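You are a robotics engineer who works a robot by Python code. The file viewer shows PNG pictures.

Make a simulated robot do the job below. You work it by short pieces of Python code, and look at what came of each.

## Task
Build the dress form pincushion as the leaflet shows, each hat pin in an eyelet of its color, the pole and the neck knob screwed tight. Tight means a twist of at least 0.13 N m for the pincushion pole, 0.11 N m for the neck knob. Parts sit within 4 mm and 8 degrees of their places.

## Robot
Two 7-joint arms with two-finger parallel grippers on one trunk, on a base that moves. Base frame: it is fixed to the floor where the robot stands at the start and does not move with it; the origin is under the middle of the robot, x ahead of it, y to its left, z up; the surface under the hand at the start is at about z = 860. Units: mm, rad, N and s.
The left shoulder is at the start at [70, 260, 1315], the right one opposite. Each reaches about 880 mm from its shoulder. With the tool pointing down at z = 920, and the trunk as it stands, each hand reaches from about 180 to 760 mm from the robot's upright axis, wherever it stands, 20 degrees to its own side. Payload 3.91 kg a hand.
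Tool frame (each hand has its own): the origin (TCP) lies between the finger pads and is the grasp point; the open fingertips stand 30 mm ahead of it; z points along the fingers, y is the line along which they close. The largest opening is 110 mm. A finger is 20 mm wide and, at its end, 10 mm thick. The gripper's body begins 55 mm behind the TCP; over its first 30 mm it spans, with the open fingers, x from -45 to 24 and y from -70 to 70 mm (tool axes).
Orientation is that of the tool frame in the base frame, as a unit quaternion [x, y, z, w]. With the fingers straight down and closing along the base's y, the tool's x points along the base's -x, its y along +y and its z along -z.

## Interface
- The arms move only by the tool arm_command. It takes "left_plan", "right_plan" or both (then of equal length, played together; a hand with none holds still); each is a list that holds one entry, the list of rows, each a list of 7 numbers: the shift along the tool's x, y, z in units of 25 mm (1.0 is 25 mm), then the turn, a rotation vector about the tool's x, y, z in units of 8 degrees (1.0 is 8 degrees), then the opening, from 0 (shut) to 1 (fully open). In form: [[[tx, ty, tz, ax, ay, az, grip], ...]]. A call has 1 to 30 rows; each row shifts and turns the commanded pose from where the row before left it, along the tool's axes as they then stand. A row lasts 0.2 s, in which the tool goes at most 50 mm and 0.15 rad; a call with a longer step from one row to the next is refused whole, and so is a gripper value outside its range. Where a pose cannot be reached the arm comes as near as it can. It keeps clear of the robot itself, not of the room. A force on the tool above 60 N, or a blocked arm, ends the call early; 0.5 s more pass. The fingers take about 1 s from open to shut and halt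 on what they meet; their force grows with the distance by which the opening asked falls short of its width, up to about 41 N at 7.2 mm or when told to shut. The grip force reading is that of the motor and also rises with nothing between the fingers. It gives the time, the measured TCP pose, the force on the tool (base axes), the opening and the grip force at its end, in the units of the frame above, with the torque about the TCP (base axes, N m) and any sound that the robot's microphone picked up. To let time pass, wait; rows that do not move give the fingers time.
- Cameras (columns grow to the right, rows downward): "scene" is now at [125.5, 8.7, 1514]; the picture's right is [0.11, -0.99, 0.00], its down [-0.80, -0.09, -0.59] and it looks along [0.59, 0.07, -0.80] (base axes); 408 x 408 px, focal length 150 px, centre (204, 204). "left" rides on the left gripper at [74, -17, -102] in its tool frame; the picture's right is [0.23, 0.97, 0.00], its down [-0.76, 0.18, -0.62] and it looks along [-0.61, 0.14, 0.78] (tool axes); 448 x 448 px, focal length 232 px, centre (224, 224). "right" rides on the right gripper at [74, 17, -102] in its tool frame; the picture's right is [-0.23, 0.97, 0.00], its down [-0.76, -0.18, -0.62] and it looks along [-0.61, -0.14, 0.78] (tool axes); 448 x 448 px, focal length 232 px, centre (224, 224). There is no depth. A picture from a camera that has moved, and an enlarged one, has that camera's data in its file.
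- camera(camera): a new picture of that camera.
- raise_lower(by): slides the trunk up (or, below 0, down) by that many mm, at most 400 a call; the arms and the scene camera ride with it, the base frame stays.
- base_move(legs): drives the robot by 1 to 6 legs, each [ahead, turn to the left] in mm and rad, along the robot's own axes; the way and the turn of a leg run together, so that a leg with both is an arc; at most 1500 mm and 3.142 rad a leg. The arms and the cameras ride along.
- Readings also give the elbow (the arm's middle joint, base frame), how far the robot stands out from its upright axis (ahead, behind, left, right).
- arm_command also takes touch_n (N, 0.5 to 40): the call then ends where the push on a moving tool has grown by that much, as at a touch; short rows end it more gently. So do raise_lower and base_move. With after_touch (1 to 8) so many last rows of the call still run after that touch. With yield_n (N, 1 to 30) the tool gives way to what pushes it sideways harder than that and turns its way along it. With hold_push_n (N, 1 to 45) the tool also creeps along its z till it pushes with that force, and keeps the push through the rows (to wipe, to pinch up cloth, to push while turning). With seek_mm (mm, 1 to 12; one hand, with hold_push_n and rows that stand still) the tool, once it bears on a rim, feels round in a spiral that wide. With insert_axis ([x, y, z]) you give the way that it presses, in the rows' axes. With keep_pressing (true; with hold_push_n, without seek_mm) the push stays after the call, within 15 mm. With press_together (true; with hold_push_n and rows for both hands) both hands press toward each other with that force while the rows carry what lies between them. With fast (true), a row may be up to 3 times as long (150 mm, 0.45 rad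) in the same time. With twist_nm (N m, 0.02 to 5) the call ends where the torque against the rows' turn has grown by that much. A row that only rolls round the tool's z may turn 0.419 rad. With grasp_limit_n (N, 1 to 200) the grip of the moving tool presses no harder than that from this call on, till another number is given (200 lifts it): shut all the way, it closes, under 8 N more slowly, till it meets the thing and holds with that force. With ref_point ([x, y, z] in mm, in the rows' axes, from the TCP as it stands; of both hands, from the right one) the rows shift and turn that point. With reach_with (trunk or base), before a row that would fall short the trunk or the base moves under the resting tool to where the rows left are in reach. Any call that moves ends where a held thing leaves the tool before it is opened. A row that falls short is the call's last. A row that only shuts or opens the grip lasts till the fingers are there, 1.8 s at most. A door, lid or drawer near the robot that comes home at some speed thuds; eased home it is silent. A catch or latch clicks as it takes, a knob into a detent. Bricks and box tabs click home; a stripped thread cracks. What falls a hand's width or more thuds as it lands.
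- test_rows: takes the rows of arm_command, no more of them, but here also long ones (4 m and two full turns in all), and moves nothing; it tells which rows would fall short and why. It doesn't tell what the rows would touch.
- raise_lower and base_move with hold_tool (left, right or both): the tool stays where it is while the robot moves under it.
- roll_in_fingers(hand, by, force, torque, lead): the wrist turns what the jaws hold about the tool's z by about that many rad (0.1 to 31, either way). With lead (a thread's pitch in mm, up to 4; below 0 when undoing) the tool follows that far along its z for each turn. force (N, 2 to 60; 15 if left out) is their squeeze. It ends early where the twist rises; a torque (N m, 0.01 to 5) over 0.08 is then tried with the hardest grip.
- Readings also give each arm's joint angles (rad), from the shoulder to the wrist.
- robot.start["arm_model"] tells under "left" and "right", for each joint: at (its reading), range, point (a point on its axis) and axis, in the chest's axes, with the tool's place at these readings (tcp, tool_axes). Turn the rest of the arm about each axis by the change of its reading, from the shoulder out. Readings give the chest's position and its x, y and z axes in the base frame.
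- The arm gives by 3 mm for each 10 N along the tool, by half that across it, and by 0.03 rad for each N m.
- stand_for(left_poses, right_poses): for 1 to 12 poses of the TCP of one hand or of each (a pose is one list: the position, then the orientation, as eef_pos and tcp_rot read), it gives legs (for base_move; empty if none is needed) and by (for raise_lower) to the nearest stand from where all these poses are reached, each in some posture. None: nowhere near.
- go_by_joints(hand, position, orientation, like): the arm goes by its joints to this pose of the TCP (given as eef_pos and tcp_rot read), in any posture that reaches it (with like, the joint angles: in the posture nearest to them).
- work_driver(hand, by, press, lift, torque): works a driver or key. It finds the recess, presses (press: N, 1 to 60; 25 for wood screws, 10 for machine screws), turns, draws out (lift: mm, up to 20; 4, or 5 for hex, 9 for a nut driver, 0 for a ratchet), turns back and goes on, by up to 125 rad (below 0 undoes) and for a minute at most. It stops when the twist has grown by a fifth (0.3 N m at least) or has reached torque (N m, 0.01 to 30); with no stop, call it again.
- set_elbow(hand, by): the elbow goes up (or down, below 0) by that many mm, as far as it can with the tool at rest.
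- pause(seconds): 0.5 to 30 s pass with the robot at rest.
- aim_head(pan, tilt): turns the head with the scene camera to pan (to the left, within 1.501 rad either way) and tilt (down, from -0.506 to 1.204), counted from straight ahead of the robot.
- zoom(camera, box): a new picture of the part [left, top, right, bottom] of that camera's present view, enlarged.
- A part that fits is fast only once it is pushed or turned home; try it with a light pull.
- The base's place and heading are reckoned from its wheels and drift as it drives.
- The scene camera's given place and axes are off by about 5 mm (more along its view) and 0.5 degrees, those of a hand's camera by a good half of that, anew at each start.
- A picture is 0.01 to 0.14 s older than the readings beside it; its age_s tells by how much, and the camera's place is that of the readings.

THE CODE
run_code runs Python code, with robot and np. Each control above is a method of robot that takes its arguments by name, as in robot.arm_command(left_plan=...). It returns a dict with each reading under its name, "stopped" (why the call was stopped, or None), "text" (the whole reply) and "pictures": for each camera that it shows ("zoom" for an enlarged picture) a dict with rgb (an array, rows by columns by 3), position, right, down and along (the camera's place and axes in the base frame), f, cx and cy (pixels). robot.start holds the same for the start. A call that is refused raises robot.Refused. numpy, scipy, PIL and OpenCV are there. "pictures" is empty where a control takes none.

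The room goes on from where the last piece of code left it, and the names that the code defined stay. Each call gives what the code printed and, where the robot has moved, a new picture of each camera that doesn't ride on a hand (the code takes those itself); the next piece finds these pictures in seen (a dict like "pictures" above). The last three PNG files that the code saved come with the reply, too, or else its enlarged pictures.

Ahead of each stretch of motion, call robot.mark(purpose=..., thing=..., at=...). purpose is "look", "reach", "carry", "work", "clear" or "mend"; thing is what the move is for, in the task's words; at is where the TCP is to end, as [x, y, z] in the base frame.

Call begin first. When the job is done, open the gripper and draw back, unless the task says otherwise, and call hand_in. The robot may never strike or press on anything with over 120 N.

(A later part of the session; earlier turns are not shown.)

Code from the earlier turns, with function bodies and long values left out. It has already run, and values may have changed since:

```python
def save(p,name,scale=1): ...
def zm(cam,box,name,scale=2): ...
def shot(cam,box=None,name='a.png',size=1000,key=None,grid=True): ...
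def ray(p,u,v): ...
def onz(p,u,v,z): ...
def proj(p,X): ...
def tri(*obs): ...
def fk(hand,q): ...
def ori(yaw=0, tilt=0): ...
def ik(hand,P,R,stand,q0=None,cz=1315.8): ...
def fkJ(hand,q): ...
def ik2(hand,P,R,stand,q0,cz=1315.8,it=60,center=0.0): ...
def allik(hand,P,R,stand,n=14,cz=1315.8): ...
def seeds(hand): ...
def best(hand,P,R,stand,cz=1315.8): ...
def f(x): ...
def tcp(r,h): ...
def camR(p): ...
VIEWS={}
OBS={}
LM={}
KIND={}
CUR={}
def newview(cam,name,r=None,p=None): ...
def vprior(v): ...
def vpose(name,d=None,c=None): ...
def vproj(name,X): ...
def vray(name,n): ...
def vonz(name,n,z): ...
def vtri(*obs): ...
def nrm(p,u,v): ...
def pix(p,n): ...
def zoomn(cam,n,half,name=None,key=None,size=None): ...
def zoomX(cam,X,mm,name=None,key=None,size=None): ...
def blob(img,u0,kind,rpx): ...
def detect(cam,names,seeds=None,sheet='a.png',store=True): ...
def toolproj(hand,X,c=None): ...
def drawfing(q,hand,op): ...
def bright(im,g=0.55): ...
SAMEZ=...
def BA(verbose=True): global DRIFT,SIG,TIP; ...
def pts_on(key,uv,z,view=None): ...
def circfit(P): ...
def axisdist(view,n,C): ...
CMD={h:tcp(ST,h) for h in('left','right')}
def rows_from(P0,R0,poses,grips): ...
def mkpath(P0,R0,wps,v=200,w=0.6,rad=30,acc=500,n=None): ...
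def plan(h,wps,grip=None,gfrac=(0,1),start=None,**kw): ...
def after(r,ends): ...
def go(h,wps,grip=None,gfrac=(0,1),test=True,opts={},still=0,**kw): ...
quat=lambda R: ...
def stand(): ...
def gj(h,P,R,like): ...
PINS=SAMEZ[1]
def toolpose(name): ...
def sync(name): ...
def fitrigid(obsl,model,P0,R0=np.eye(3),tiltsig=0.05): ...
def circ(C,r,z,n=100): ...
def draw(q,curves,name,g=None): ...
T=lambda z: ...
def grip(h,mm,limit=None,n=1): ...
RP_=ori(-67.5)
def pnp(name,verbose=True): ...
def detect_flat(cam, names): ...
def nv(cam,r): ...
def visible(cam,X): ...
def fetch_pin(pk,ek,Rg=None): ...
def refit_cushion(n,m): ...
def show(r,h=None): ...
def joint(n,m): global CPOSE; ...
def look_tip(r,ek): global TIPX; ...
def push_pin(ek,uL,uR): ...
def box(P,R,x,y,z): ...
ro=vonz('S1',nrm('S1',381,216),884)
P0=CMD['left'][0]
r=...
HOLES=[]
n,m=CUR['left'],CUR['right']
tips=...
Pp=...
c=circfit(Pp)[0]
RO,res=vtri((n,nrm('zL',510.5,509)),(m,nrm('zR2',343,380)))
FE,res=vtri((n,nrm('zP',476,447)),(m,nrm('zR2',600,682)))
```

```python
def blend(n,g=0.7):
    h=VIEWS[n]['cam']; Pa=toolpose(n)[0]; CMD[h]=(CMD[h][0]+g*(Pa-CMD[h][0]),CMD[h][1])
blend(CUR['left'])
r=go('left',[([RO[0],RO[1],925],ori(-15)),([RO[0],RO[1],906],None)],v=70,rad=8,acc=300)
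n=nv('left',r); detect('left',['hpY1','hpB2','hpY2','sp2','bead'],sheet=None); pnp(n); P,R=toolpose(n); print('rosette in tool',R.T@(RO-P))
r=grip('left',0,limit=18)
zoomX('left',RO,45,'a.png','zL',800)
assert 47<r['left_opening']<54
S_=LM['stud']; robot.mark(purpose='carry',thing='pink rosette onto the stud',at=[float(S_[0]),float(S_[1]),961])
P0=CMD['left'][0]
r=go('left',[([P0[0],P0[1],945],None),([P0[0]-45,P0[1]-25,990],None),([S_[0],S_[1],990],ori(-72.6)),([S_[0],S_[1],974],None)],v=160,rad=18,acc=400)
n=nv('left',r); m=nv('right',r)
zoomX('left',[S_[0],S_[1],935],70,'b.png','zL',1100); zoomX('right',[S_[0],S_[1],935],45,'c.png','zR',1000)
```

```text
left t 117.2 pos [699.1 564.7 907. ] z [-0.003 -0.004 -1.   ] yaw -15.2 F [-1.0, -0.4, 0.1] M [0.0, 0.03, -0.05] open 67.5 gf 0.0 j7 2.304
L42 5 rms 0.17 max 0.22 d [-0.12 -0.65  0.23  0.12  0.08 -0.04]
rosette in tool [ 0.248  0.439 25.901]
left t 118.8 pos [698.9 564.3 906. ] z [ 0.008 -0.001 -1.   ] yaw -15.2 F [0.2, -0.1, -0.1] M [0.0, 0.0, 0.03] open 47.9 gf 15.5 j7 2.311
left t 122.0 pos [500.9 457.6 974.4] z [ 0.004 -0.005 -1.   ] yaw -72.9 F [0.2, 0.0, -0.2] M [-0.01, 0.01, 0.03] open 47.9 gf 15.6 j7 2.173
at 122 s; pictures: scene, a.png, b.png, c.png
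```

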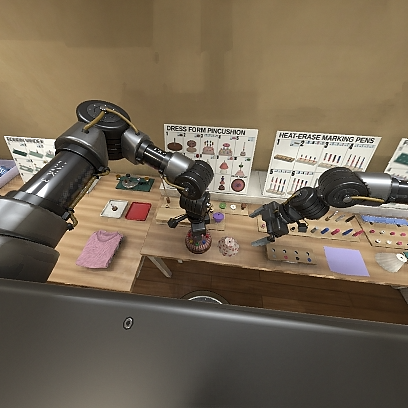

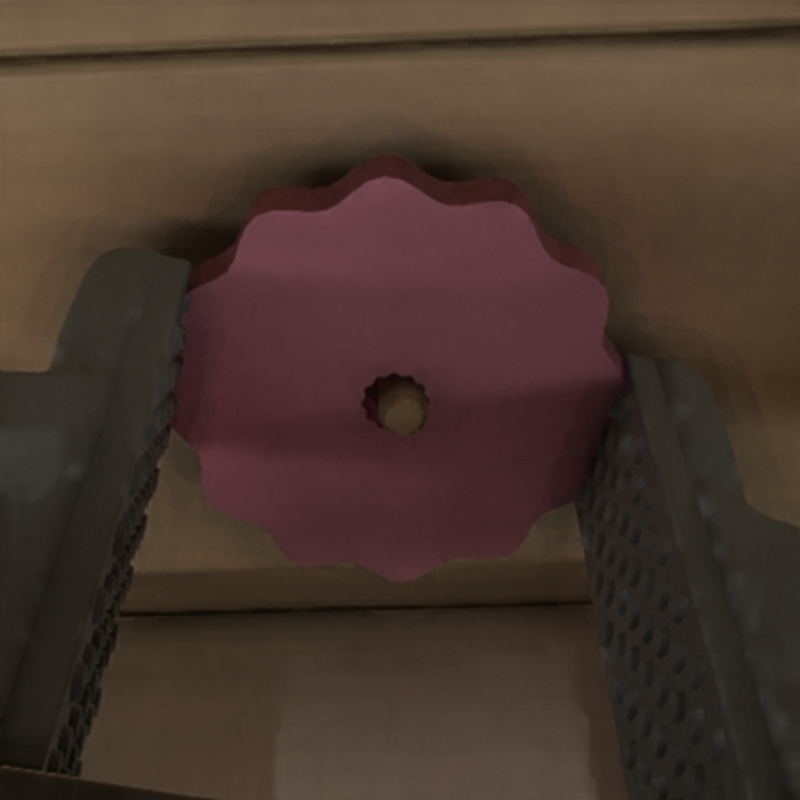

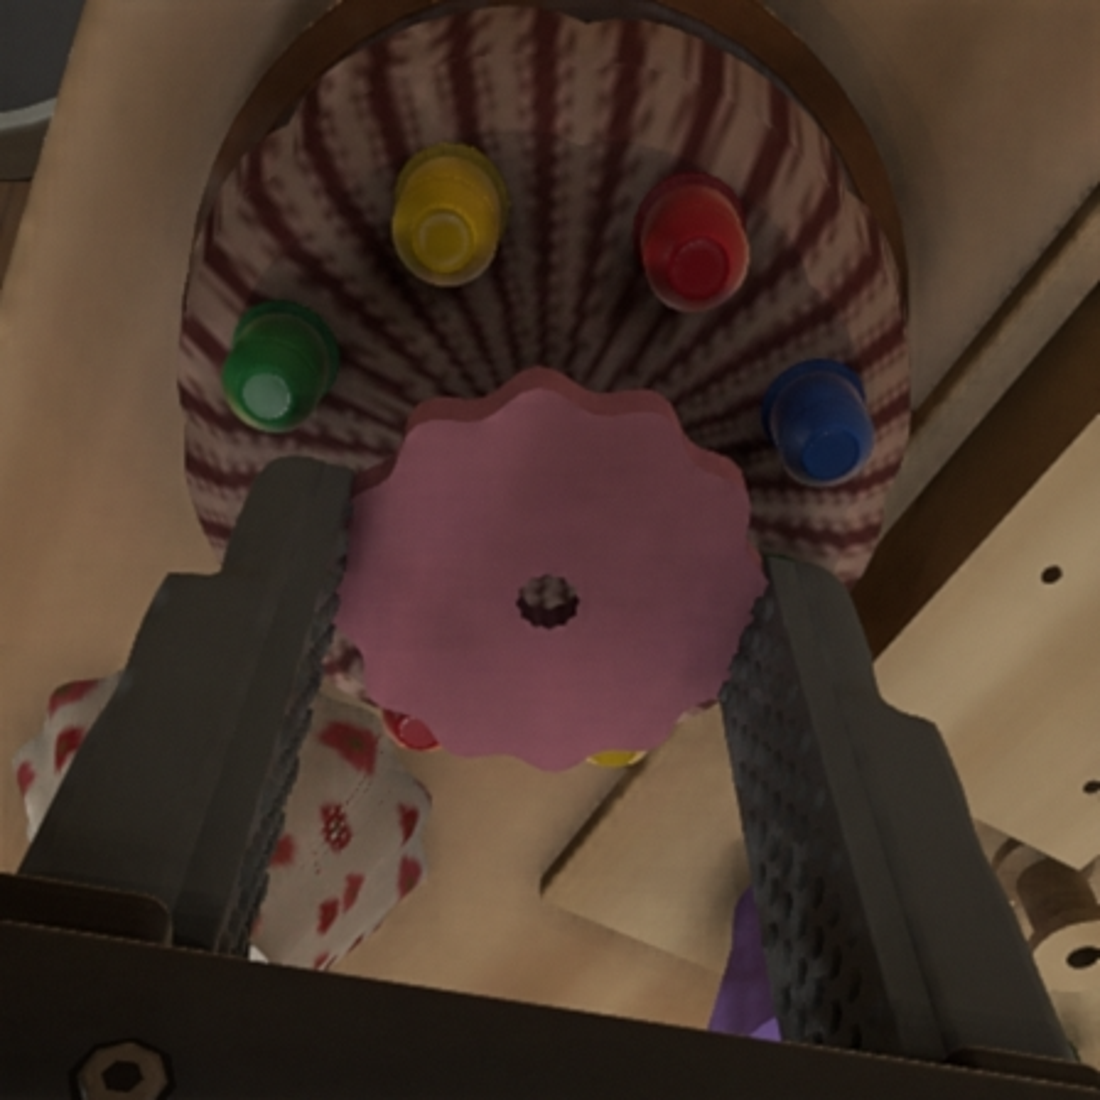

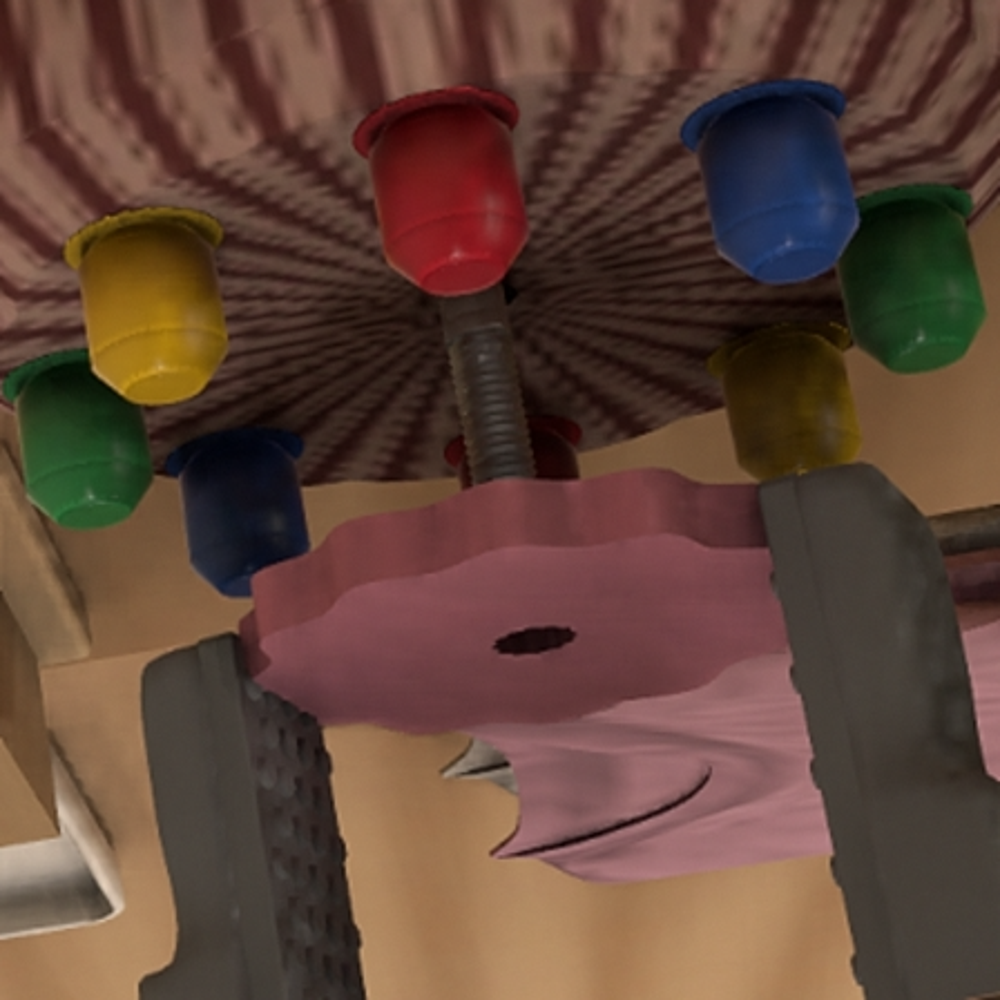

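```python
n,m=CUR['left'],CUR['right']
STAT=HOLES+['sp1','sp2','bead','bod','skirt']
print(list(detect('left',[k for k in STAT if visible('left',LM[k])],sheet='a.png'))); pnp(n)
detect('right',['skirt','bod','bead','sp2'],sheet=None); detect_flat('right',['hpR1','hpG1','hpY1']); pnp(m)
H,res=vtri((n,nrm('zL',548,602)),(m,nrm('zR',535,640))); print('hole',H,res,'stud',LM['stud'])
tops={'eY2':(n,'zL',(444,240)),'eR2':(n,'zL',(699,268)),'eG2':(n,'zL',(267,398)),'eB1':(n,'zL',(830,452))}
for k,(v,key,u) in tops.items(): print(k,vonz(v,nrm(key,*u),929.9),LM[k+'b'])
for k,u in {'eR1':(470,277),'eY1':(166,388),'eG1':(96,513),'eB2':(788,265),'eG2':(922,358)}.items(): print(k,axisdist(m,nrm('zR',*u),LM[k+'b']))
print('stud sides',axisdist(m,nrm('zR',456,390),LM['stud']),axisdist(m,nrm('zR',518,385),LM['stud']))
P,R=toolpose(n); print(P,P-CMD['left'][0],R.T@(H-P))
```

```text
['hpR1', 'hpG1', 'hpB1', 'hpY1', 'bead']
L43 5 rms 0.22 max 0.39 d [ 0.55  0.22 -0.26  0.06 -0.08 -0.03]
R44 4 rms 0.04 max 0.05 d [-0.28  0.08 -0.17 -0.16 -0.09 -0.05]
hole [500.775 457.243 948.907] [0.01, 0.01] stud [500.884 456.473 935.589]
eY2 [472.783 482.155 929.9  ] [472.725 481.863 915.95 ]
eR2 [499.235 494.001 929.9  ] [499.072 494.081 915.95 ]
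eG2 [462.504 454.907 929.9  ] [462.702 454.6   915.95 ]
eB1 [526.047 483.762 929.9  ] [526.297 484.085 915.95 ]
eR1 (1.4, 930.0)
eY1 (0.8, 929.7)
eG1 (0.4, 929.4)
eB2 (0.1, 929.9)
eG2 (0.2, 930.0)
stud sides (2.8, 924.3) (2.7, 924.9)
[500.867 457.175 974.202] [-0.017  0.702  0.202] [ 0.243 -0.081 25.294]
at 122 s; pictures: a.png
```

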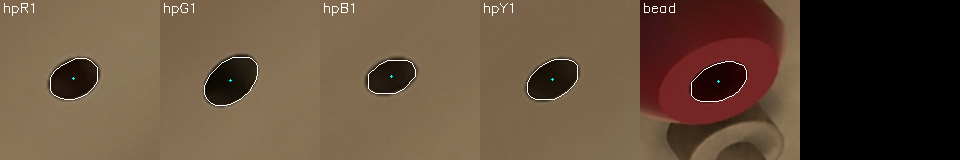

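```python
blend(n,0.7); Pa=toolpose(n)[0]; d=LM['stud']-H
r=go('left',[(Pa+[d[0],d[1],-3],None),([Pa[0]+d[0],Pa[1]+d[1],961],None)],v=20,rad=2,opts=dict(touch_n=3))
nv('right',r); zoomX('right',[501,456.5,930],45,'a.png','zR',800)
if not r['stopped']:
    robot.mark(purpose='clear',thing='pink rosette',at=[501,456,961])
    r=grip('left',58,limit=200); n=nv('left',r); m=nv('right',r)
    zoomX('right',[501,456.5,930],45,'b.png','zR',800); zoomX('left',[501,456.5,925],60,'c.png','zL',1000)
```

```text
left t 123.2 pos [501.8 457.  959.6] z [ 0.003 -0.01  -1.   ] yaw -72.8 F [-0.3, 0.4, -0.1] M [0.06, 0.03, -0.03] open 47.9 gf 15.0 j7 2.155
left t 124.0 pos [502.  456.9 959.4] z [ 0.002 -0.007 -1.   ] yaw -72.8 F [0.2, 0.6, 0.1] M [0.0, 0.0, 0.01] open 57.6 gf 0.1 j7 2.154
at 124 s; pictures: scene, a.png, b.png, c.png
```

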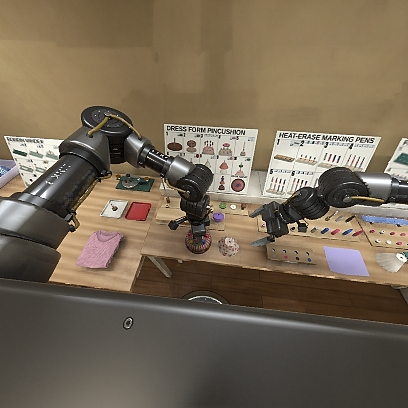

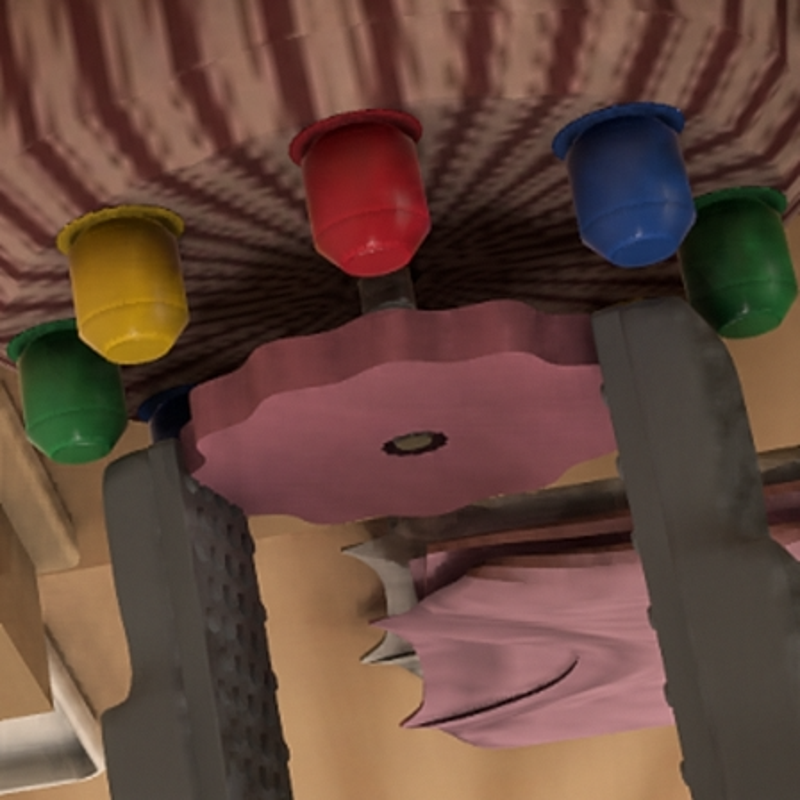

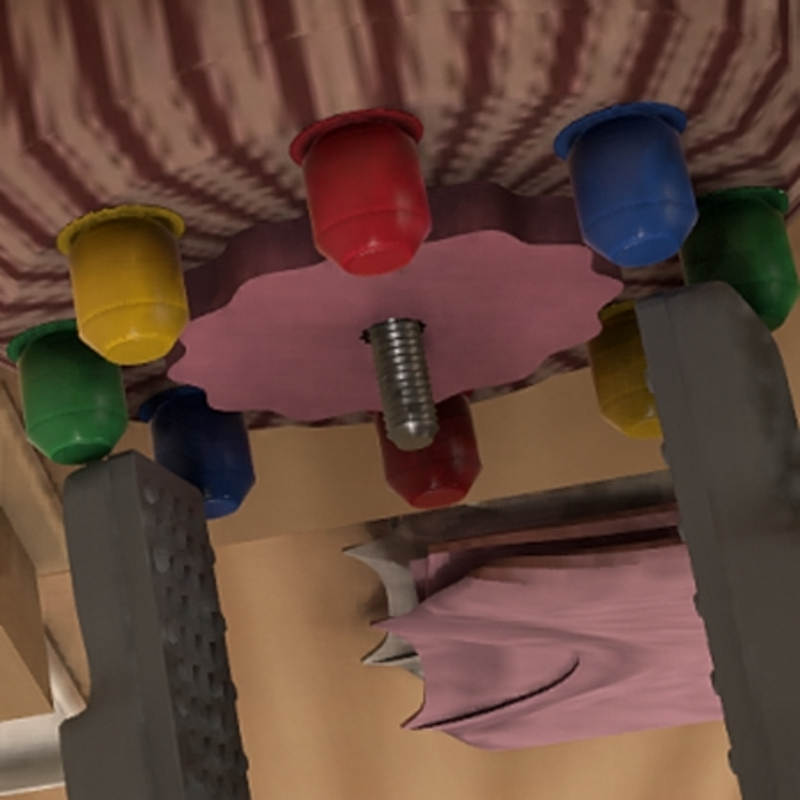

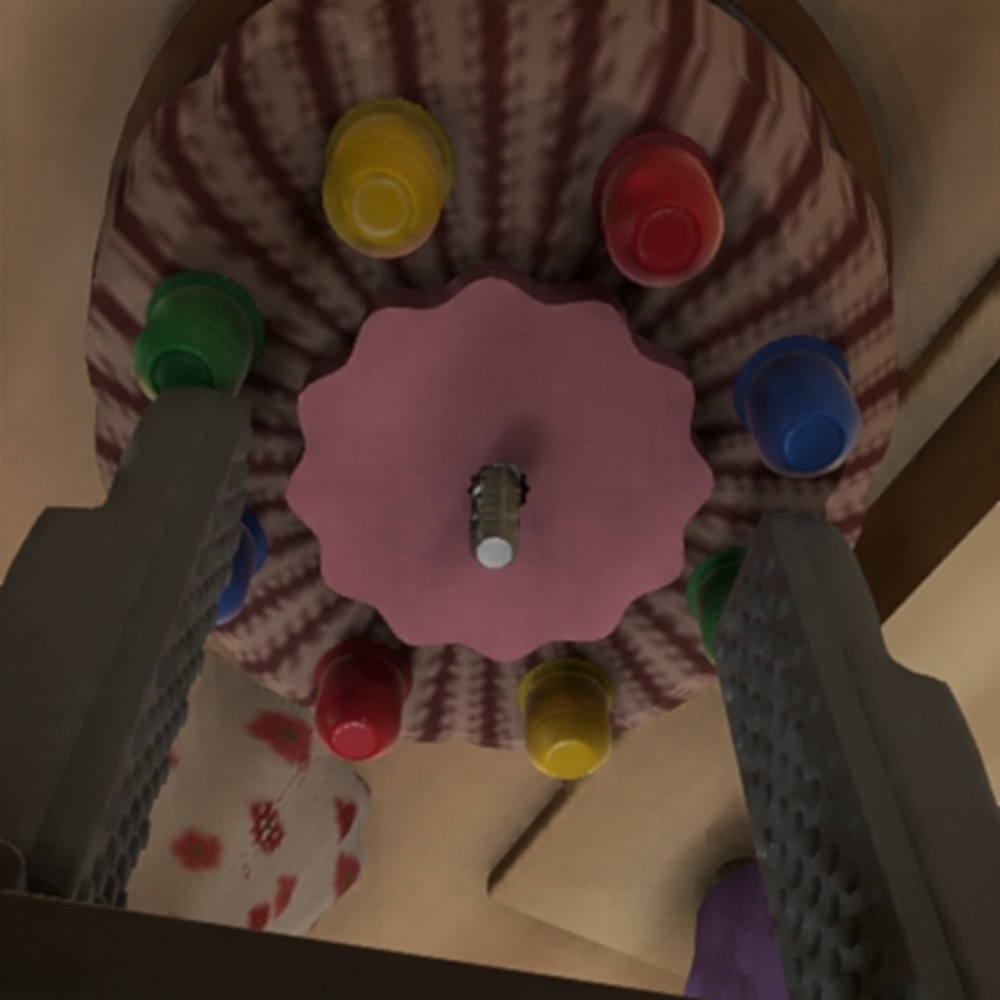

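```python
n,m=CUR['left'],CUR['right']
print(list(detect('left',[k for k in STAT if visible('left',LM[k])],sheet=None))); pnp(n)
detect('right',['skirt','bod','bead','sp2'],sheet=None); pnp(m)
X,res=vtri((n,nrm('zL',493.5,551.5)),(m,nrm('zR',413,443))); print('stud',X,res,LM['stud']); STUD=0.5*(X+LM['stud']) if np.linalg.norm(X-LM['stud'])<0.6 else X
print('rosette top',vtri((n,nrm('zL',498,489)),(m,nrm('zR',393,333))))
print('pole top',axisdist('S0',nrm('S0',139,27),FE) ,axisdist('S1',nrm('S1',170,0),FE))
P0=CMD['left'][0]; robot.mark(purpose='reach',thing='pincushion pole',at=[float(FE[0]),float(FE[1]),1040])
r=go('left',[([P0[0],P0[1],1020],None),([FE[0]-70,FE[1]-60,1125],RP_),([FE[0],FE[1],1125],None),([FE[0],FE[1],1102],None)],grip=24/110,gfrac=(0.2,1),v=180,rad=25,acc=400)
n=nv('left',r); shot('left',None,'a.png',key='z',size=1000); zoomX('left',[FE[0],FE[1],1055],25,'b.png','zL',1000)
s=nv('scene',r); zoomX('scene',[FE[0],FE[1],1040],70,'c.png','zS',1000)
```

```text
['hpR1', 'hpG1', 'hpB1', 'hpY1', 'bead']
L46 5 rms 0.21 max 0.35 d [ 0.53 -0.2  -0.62  0.16 -0.05 -0.06]
R47 1 rms 0.02 max 0.02 d [-0.23  0.24  0.09 -0.07 -0.06 -0.01]
stud [500.908 456.369 935.736] [0.11, 0.11] [500.884 456.473 935.589]
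rosette top (array([500.969, 456.982, 922.027]), [0.03, 0.03])
pole top (8.9, 1061.9) (0.2, 1029.9)
left t 127.0 pos [ 698.5  646.1 1101.2] z [ 0.001 -0.003 -1.   ] yaw -67.8 F [0.3, 0.3, 0.7] M [-0.01, 0.0, 0.03] open 23.7 gf 0.1 j7 1.414
at 127 s; pictures: scene, a.png, b.png, c.png
```

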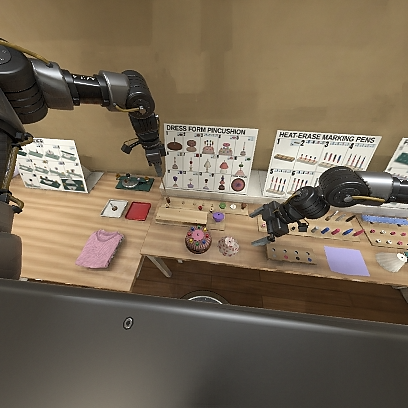

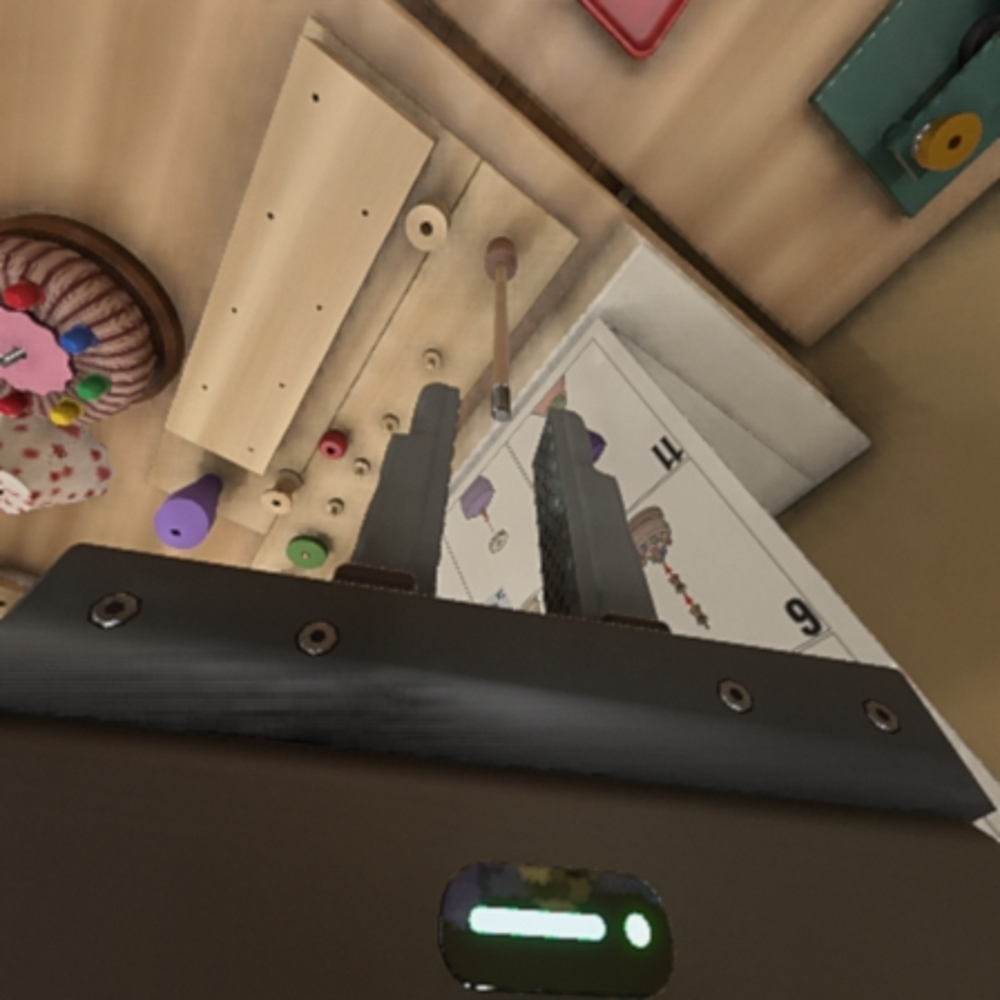

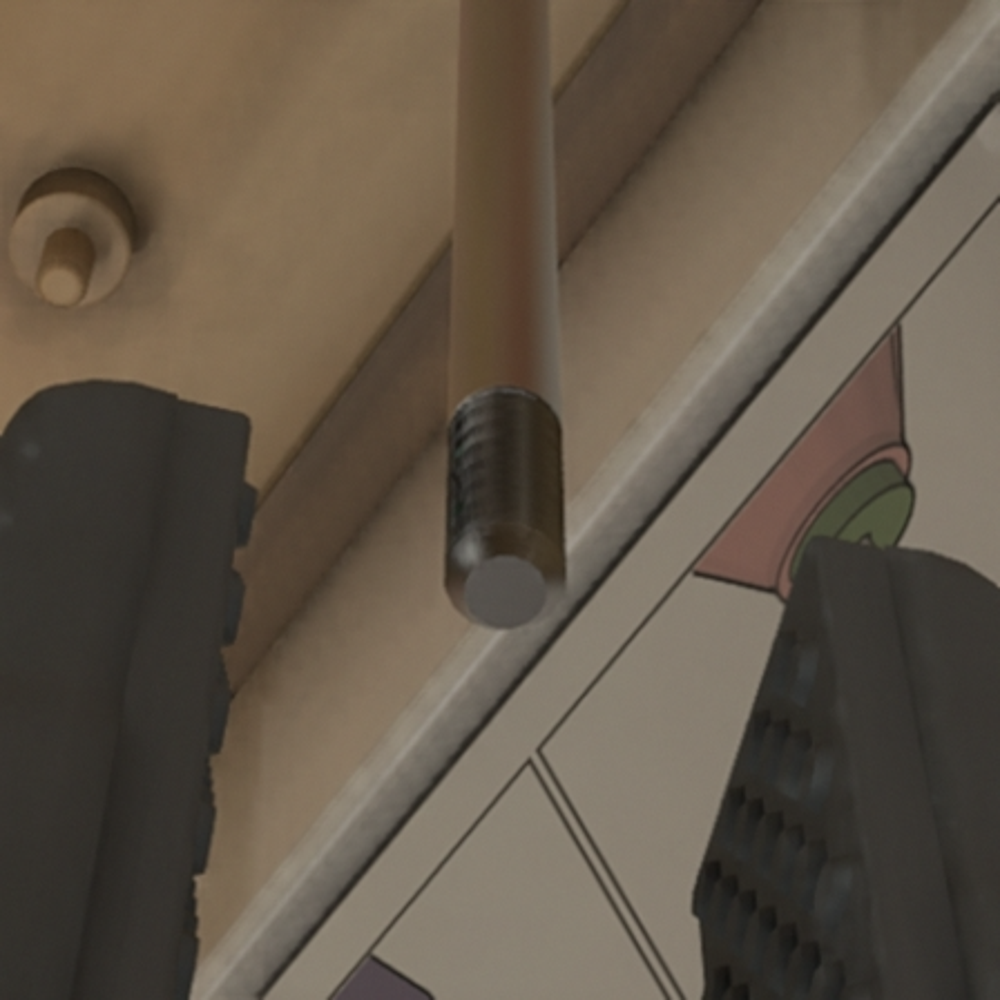

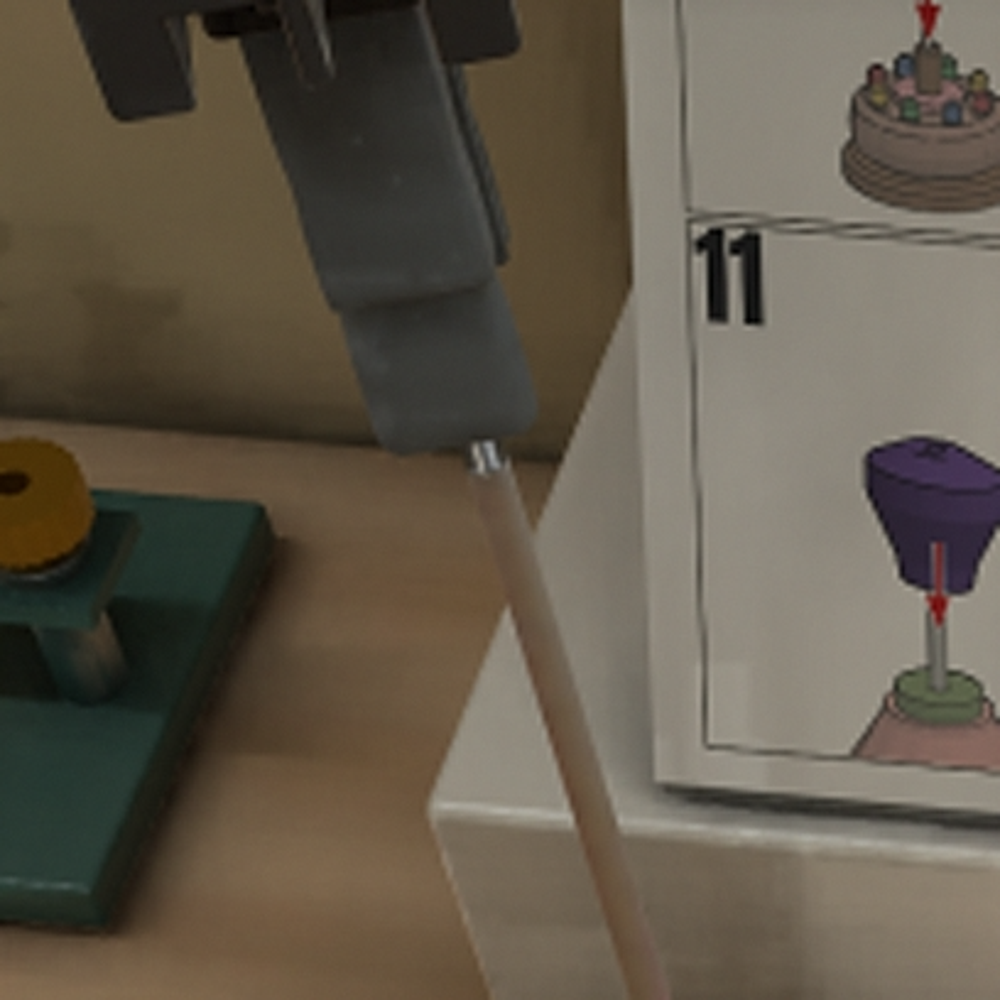

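```python
n=CUR['left']
print(list(detect('left',[k for k in STAT if visible('left',LM[k])],sheet='a.png')))
KEEP=['S1','L1','R1','L0','S0','L2','R2','L3','L5','R5','L7','R7','L40','R41','L42','L43','L46',n]
ARCH=globals().get('ARCH',{})
for v in list(OBS):
    if v not in KEEP and OBS[v]: ARCH[v]=OBS[v]; OBS[v]={}
LM['fer']=FE.copy(); KIND['fer']=('pt',1); OBS['L40']['fer']=nrm('zP',476,447); OBS['R41']['fer']=nrm('zR2',600,682)
SAMEZ.append(HOLES); BA(); FE=LM['fer']; print('fer',FE,'stud',LM['stud'])
P,R=toolpose(n); print('tool',P,R[:,2],P-CMD['left'][0])
tipn=nrm('zL',504.5,591); print('tip',axisdist(n,tipn,FE),'thread start',axisdist(n,nrm('zL',506,437),FE)); print('ferrule in tool',R.T@(FE-P))
for z in(1060,1061,1062): X=vonz(n,tipn,z); print(X,R.T@(X-P))
print('rod r',axisdist(n,nrm('zL',451,300),FE),axisdist(n,nrm('zL',557,300),FE))
```

```text
['hpR1', 'hpG1', 'hpR2', 'hpG2', 'hpB1', 'hpY1', 'hpB2', 'hpY2', 'sp1', 'sp2', 'bead']
cost 96.8 dof 348 drift [ 2.964 -3.103  1.781] tip [-0.313  0.707]
scene [ 1.446  1.032  3.747 -0.225  0.533  0.198] +- [1.228 1.38  1.163 0.223 0.209 0.19 ]
left [ 0.955 -1.831  3.508  0.381 -0.349  0.036] +- [0.215 0.439 0.533 0.122 0.099 0.091]
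right [ 0.773 -1.176 -1.882  0.007 -0.428  0.128] +- [0.265 0.447 0.602 0.102 0.116 0.102]
R7 rms mm 0.09 worst pY1 0.24 d [-0.284  0.187 -0.115 -0.065 -0.068 -0.074]
L40 rms mm 0.01 worst hpY1 0.02 d [ 0.13  -0.235 -0.32   0.062 -0.016  0.052]
R41 rms mm 0.04 worst stud 0.07 d [-0.264  0.318 -0.139 -0.048 -0.052 -0.   ]
L42 rms mm 0.01 worst hpY1 0.02 d [-0.133 -0.457  0.308  0.017  0.009 -0.022]
L43 rms mm 0.01 worst bead 0.02 d [0.199 0.075 0.065 0.009 0.005 0.014]
L46 rms mm 0.01 worst hpR1 0.02 d [ 0.136 -0.39  -0.263  0.082  0.053 -0.005]
L48 rms mm 0.03 worst bead 0.07 d [-0.241  0.128  0.301  0.013 -0.048 -0.032]
fer [699.417 645.388 897.417] stud [500.901 456.445 935.694]
tool [ 698.412  645.269 1101.4  ] [ 0.002 -0.003 -1.   ] [-0.862 -0.144 -0.6  ]
tip (0.2, 1064.2) thread start (0.1, 1048.2)
ferrule in tool [  0.374   0.769 203.984]
[ 700.639  643.358 1060.   ] [-2.479  1.3   41.409]
[ 700.316  643.817 1061.   ] [-1.936  1.175 40.407]
[ 699.992  644.276 1062.   ] [-1.392  1.049 39.405]
rod r (3.2, 1031.8) (2.7, 1031.8)
at 127 s; pictures: a.png
```

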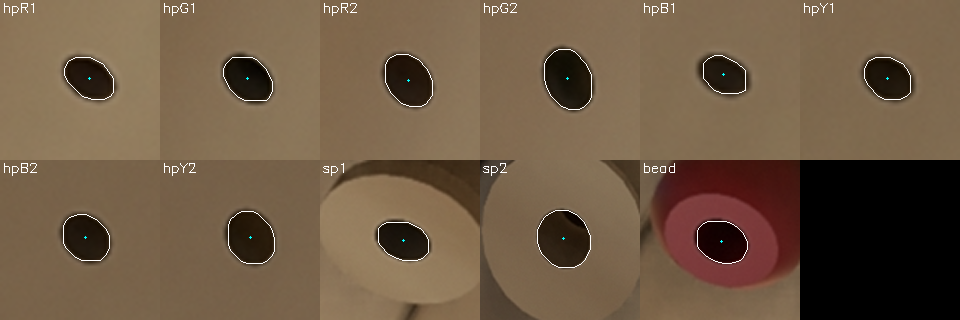

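```python
blend(n,0.8)
r=go('left',[([FE[0],FE[1],1085],None),([FE[0],FE[1],1046],None)],v=80,rad=6,acc=300)
def locate(cam,r,extra=[]):
    n=nv(cam,r); detect(cam,[k for k in STAT+extra if visible(cam,LM[k])],sheet=None)
    if len(OBS[n])>=1: pnp(n)
    return n
n=locate('left',r); P,R=toolpose(n); print(P,R[:,2],'axis at TCP in tool',R.T@(np.r_[FE[:2],P[2]]-P),'ferrule',R.T@(FE-P))
zoomX('left',P+[0,0,-10],40,'a.png','zL',1000)
```

```text
left t 128.4 pos [ 700.3  644.8 1045.8] z [ 0.001 -0.003 -1.   ] yaw -67.8 F [0.7, -0.1, 0.3] M [-0.02, 0.0, 0.02] open 23.7 gf 0.0 j7 1.422
L50 10 rms 0.03 max 0.05 d [-0.14 -0.71 -0.01  0.14  0.08 -0.02]
[ 699.251  644.782 1046.099] [ 0.002 -0.002 -1.   ] axis at TCP in tool [ 0.499  0.382 -0.001] ferrule [  0.824   0.209 148.682]
at 128 s; pictures: scene, a.png
```

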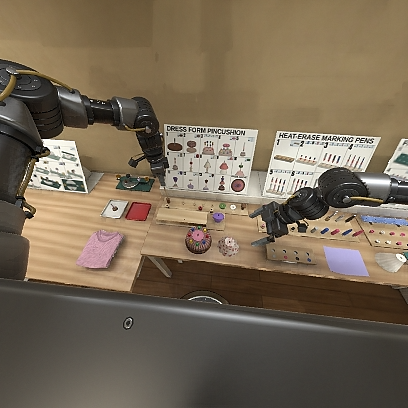

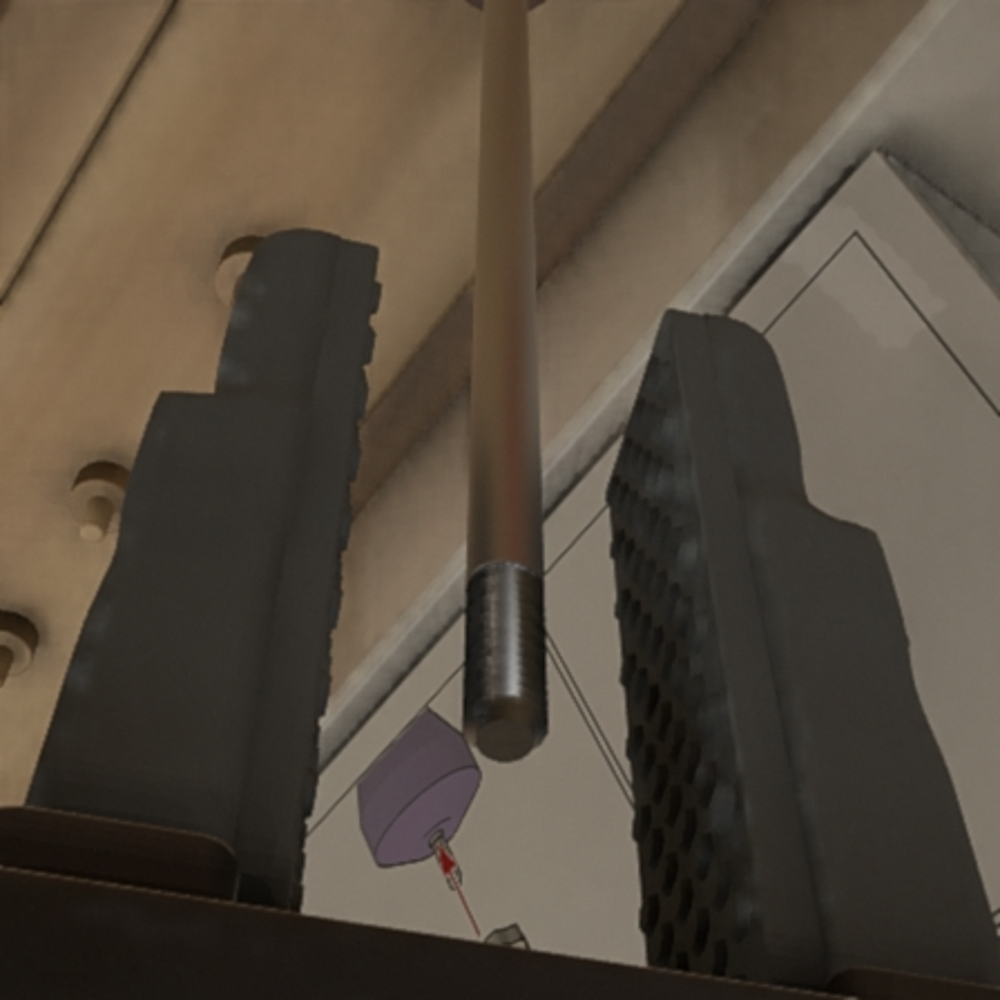

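```python
print('tip z',axisdist(CUR['left'],nrm('zL',504.5,740),FE))
r=grip('left',0,limit=200)
assert 2<r['left_opening']<7.5
S_=LM['stud']; robot.mark(purpose='carry',thing='pincushion pole onto the stud',at=[float(S_[0]),float(S_[1]),1114])
P0=CMD['left'][0]
r=go('left',[([P0[0],P0[1],1142],None),([S_[0],S_[1],1142],None),([S_[0],S_[1],1122],None)],v=150,rad=22,acc=300)
n=locate('left',r); m=nv('right',r)
zoomX('left',[S_[0],S_[1],950],55,'a.png','zL',1000); zoomX('right',[S_[0],S_[1],950],45,'b.png','zR',1000)
s=nv('scene',r); zoomX('scene',[S_[0],S_[1],960],60,'c.png','zS',1000)
```

```text
tip z (0.0, 1064.6)
left t 129.2 pos [ 700.6  644.8 1045.5] z [ 0.001 -0.003 -1.   ] yaw -67.8 F [-0.2, -0.2, -0.2] M [0.02, 0.03, -0.03] open 4.8 gf 41.0 j7 1.422
left t 132.9 pos [ 499.5  457.7 1121.4] z [ 0.003 -0.002 -1.   ] yaw -67.8 F [0.4, 0.6, -0.9] M [0.0, 0.02, -0.01] open 4.8 gf 40.8 j7 2.37
L51 11 rms 0.04 max 0.06 d [ 0.24  0.18  0.21 -0.    0.1   0.03]
at 133 s; pictures: scene, a.png, b.png, c.png
```

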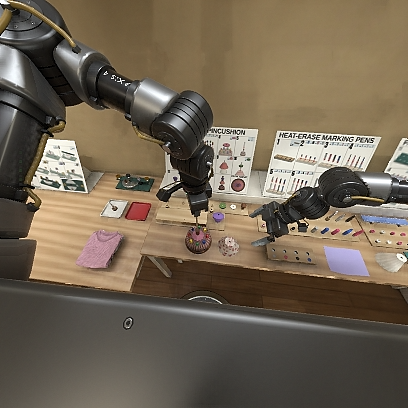

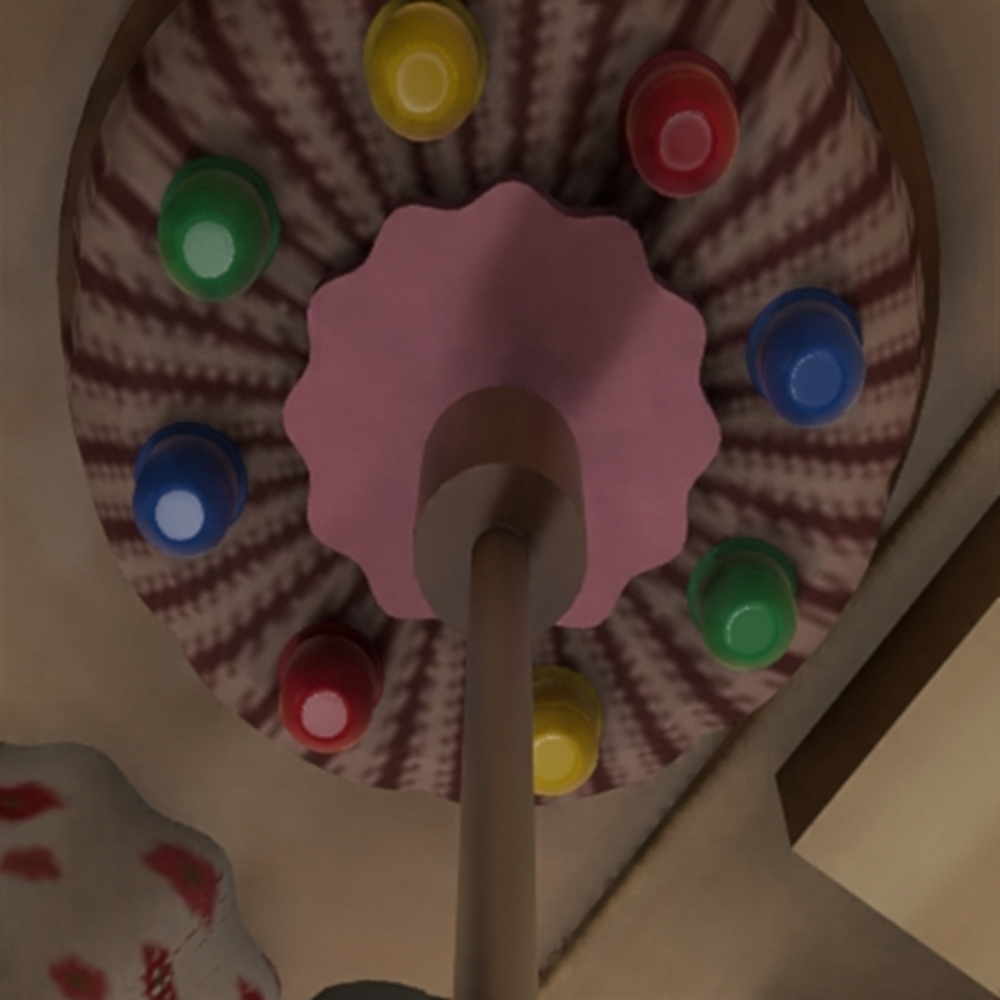

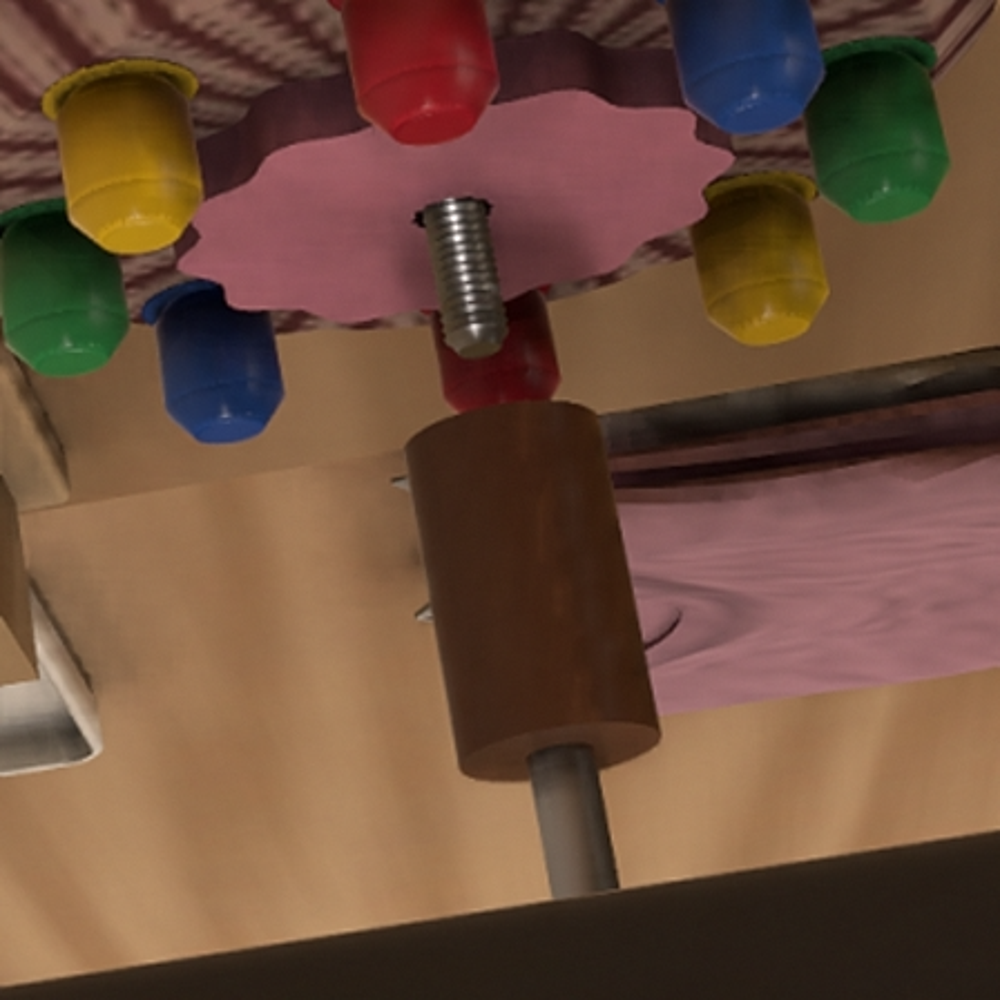

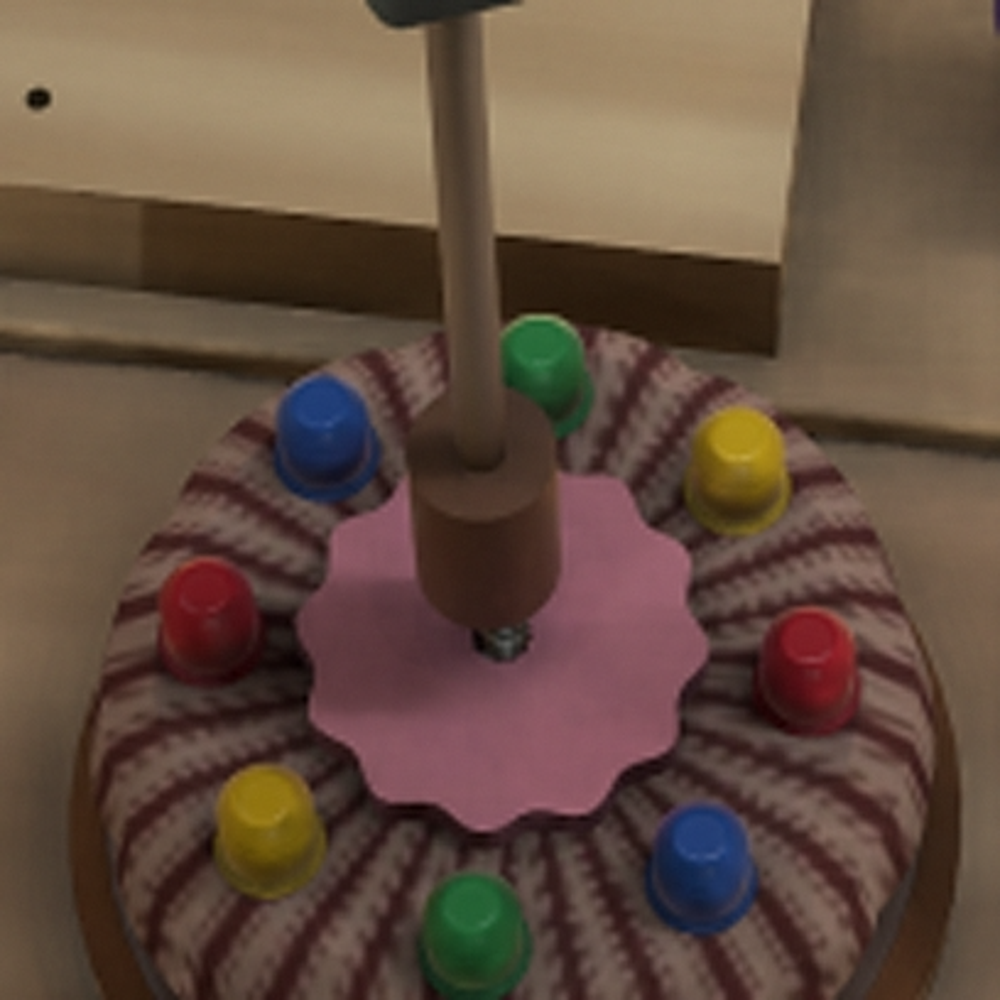

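```python
n,m,s=CUR['left'],CUR['right'],CUR['scene']
detect('right',['skirt','bod'],sheet=None); OBS[m]['stud']=nrm('zR',477.5,351); pnp(m)
detect('scene',['sp1','bod','skirt','bead'],sheet=None)
PT={'Y2':((424,82),None,(267,792)),'R2':((686,140),None,(204,585)),'G2':((209,249),(886,208),(471,904)),'B1':((818,377),(223,433),(322,404)),'B2':((180,514),(750,117),(702,834)),'G1':((753,630),(71,363),(541,342)),'R1':((324,713),(427,127),(808,636)),'Y1':((551,756),(141,238),(741,434))}
for k,(a,b,c) in PT.items():
    LM['t'+k]=vtri((n,nrm('zL',*a)),(m,nrm('zR',*b)))[0] if b else vonz(n,nrm('zL',*a),930); KIND['t'+k]=('hole',3); OBS[s]['t'+k]=nrm('zS',*c)
print(np.array([LM['t'+k] for k in PT]).round(1)); pnp(s)
T_,res=vtri((n,nrm('zL',500,548)),(m,nrm('zR',561,752)),(s,nrm('zS',482,452))); print('ferrule top',T_,res)
B_,res=vtri((n,nrm('zL',500.5,466)),(m,nrm('zR',502.5,432)),(s,nrm('zS',489,559))); print('ferrule bottom',B_,res,'stud',LM['stud'])
P,R=toolpose(n); print(P,R[:,2],P-CMD['left'][0],R.T@(T_-P),R.T@(B_-P))
print('pitch check',[axisdist(m,nrm('zR',*u),LM['stud']) for u in((457,206),(470,330))])
q=zoomX('right',LM['stud']-[0,0,7],10,'a.png','z',900)
```

```text
R52 3 rms 0.10 max 0.12 d [-0.29  0.45  0.03  0.02 -0.04 -0.12]
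[[472.8 482.2 930. ]
 [499.1 494.  930. ]
 [462.6 455.  929.6]
 [526.7 483.8 929.5]
 [474.6 428.5 929.5]
 [538.2 457.1 929.7]
 [501.4 418.1 929.5]
 [527.6 430.1 929.7]]
S53 11 rms 0.41 max 0.76 d [-0.37  0.19 -0.87  0.04  0.07 -0.22]
ferrule top [499.965 457.971 973.627] [0.3, 0.1, 0.22]
ferrule bottom [500.206 457.937 943.56 ] [0.32, 0.21, 0.5] stud [500.901 456.445 935.694]
[ 499.839  457.204 1121.972] [ 0.004 -0.    -1.   ] [-1.062  0.759 -0.028] [  0.95   -0.169 148.344] [  0.885  -0.076 178.411]
pitch check [(0.4, 921.3), (0.4, 933.6)]
at 133 s; pictures: a.png
```

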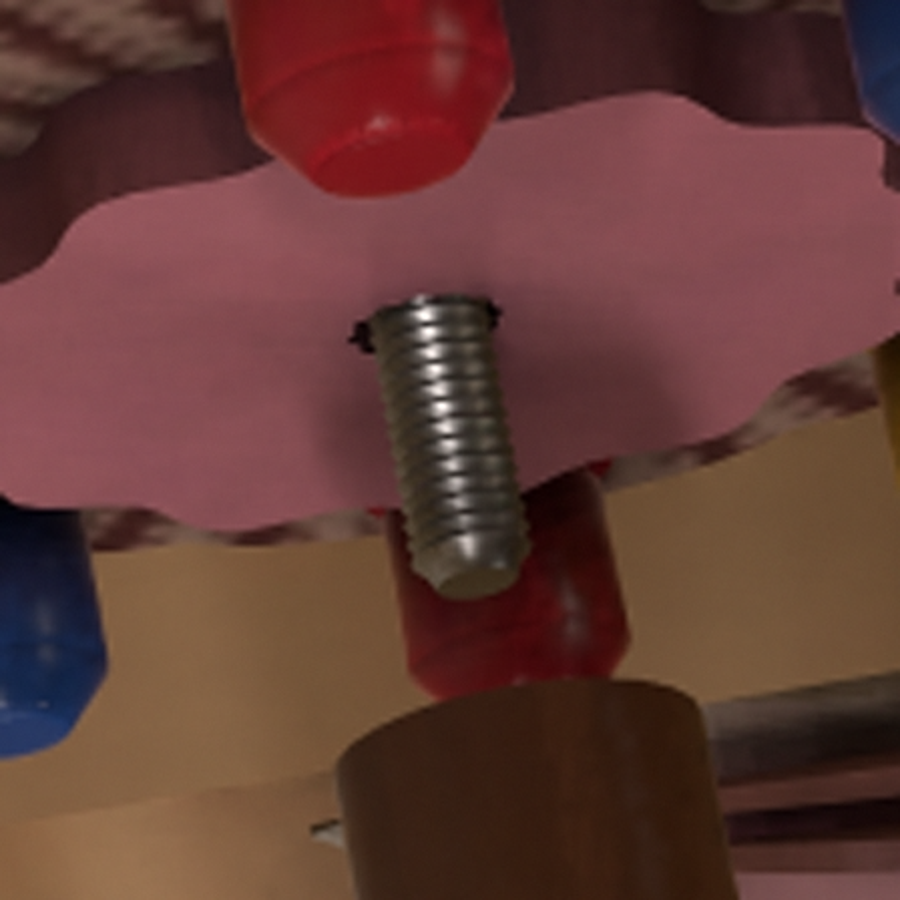

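```python
blend(n,0.85); Pa=toolpose(n)[0]; d=LM['stud']-B_; BIN=toolpose(n)[1].T@(B_-Pa)
r=go('left',[(Pa+[d[0],d[1],-3],None),(Pa+[d[0],d[1],-23],None)],v=12,rad=1.5,opts=dict(touch_n=4))
n=locate('left',r); m=nv('right',r); P,R=toolpose(n); print('tool',P,R[:,2],'bottom',P+R@BIN)
zoomX('left',[S_[0],S_[1],950],55,'a.png','zL',1000); zoomX('right',[S_[0],S_[1],945],45,'b.png','zR',1000)
```

```text
left t 135.3 pos [ 501.1  455.6 1103.9] z [ 0.001 -0.003 -1.   ] yaw -67.8 F [2.3, -0.8, 1.4] M [0.03, -0.01, -0.03] open 4.8 gf 40.8 j7 2.368
>> stopped in row 10 (left hand): the force on the tool changed by as much as was asked; the commanded pose now lies on the row's line, as far along as the tool got
L54 11 rms 0.05 max 0.09 d [ 0.33 -0.63 -0.4   0.15  0.18  0.08]
tool [ 500.866  455.861 1103.91 ] [ 0.003 -0.    -1.   ] bottom [500.968 456.613 925.498]
at 135 s; pictures: scene, a.png, b.png
```

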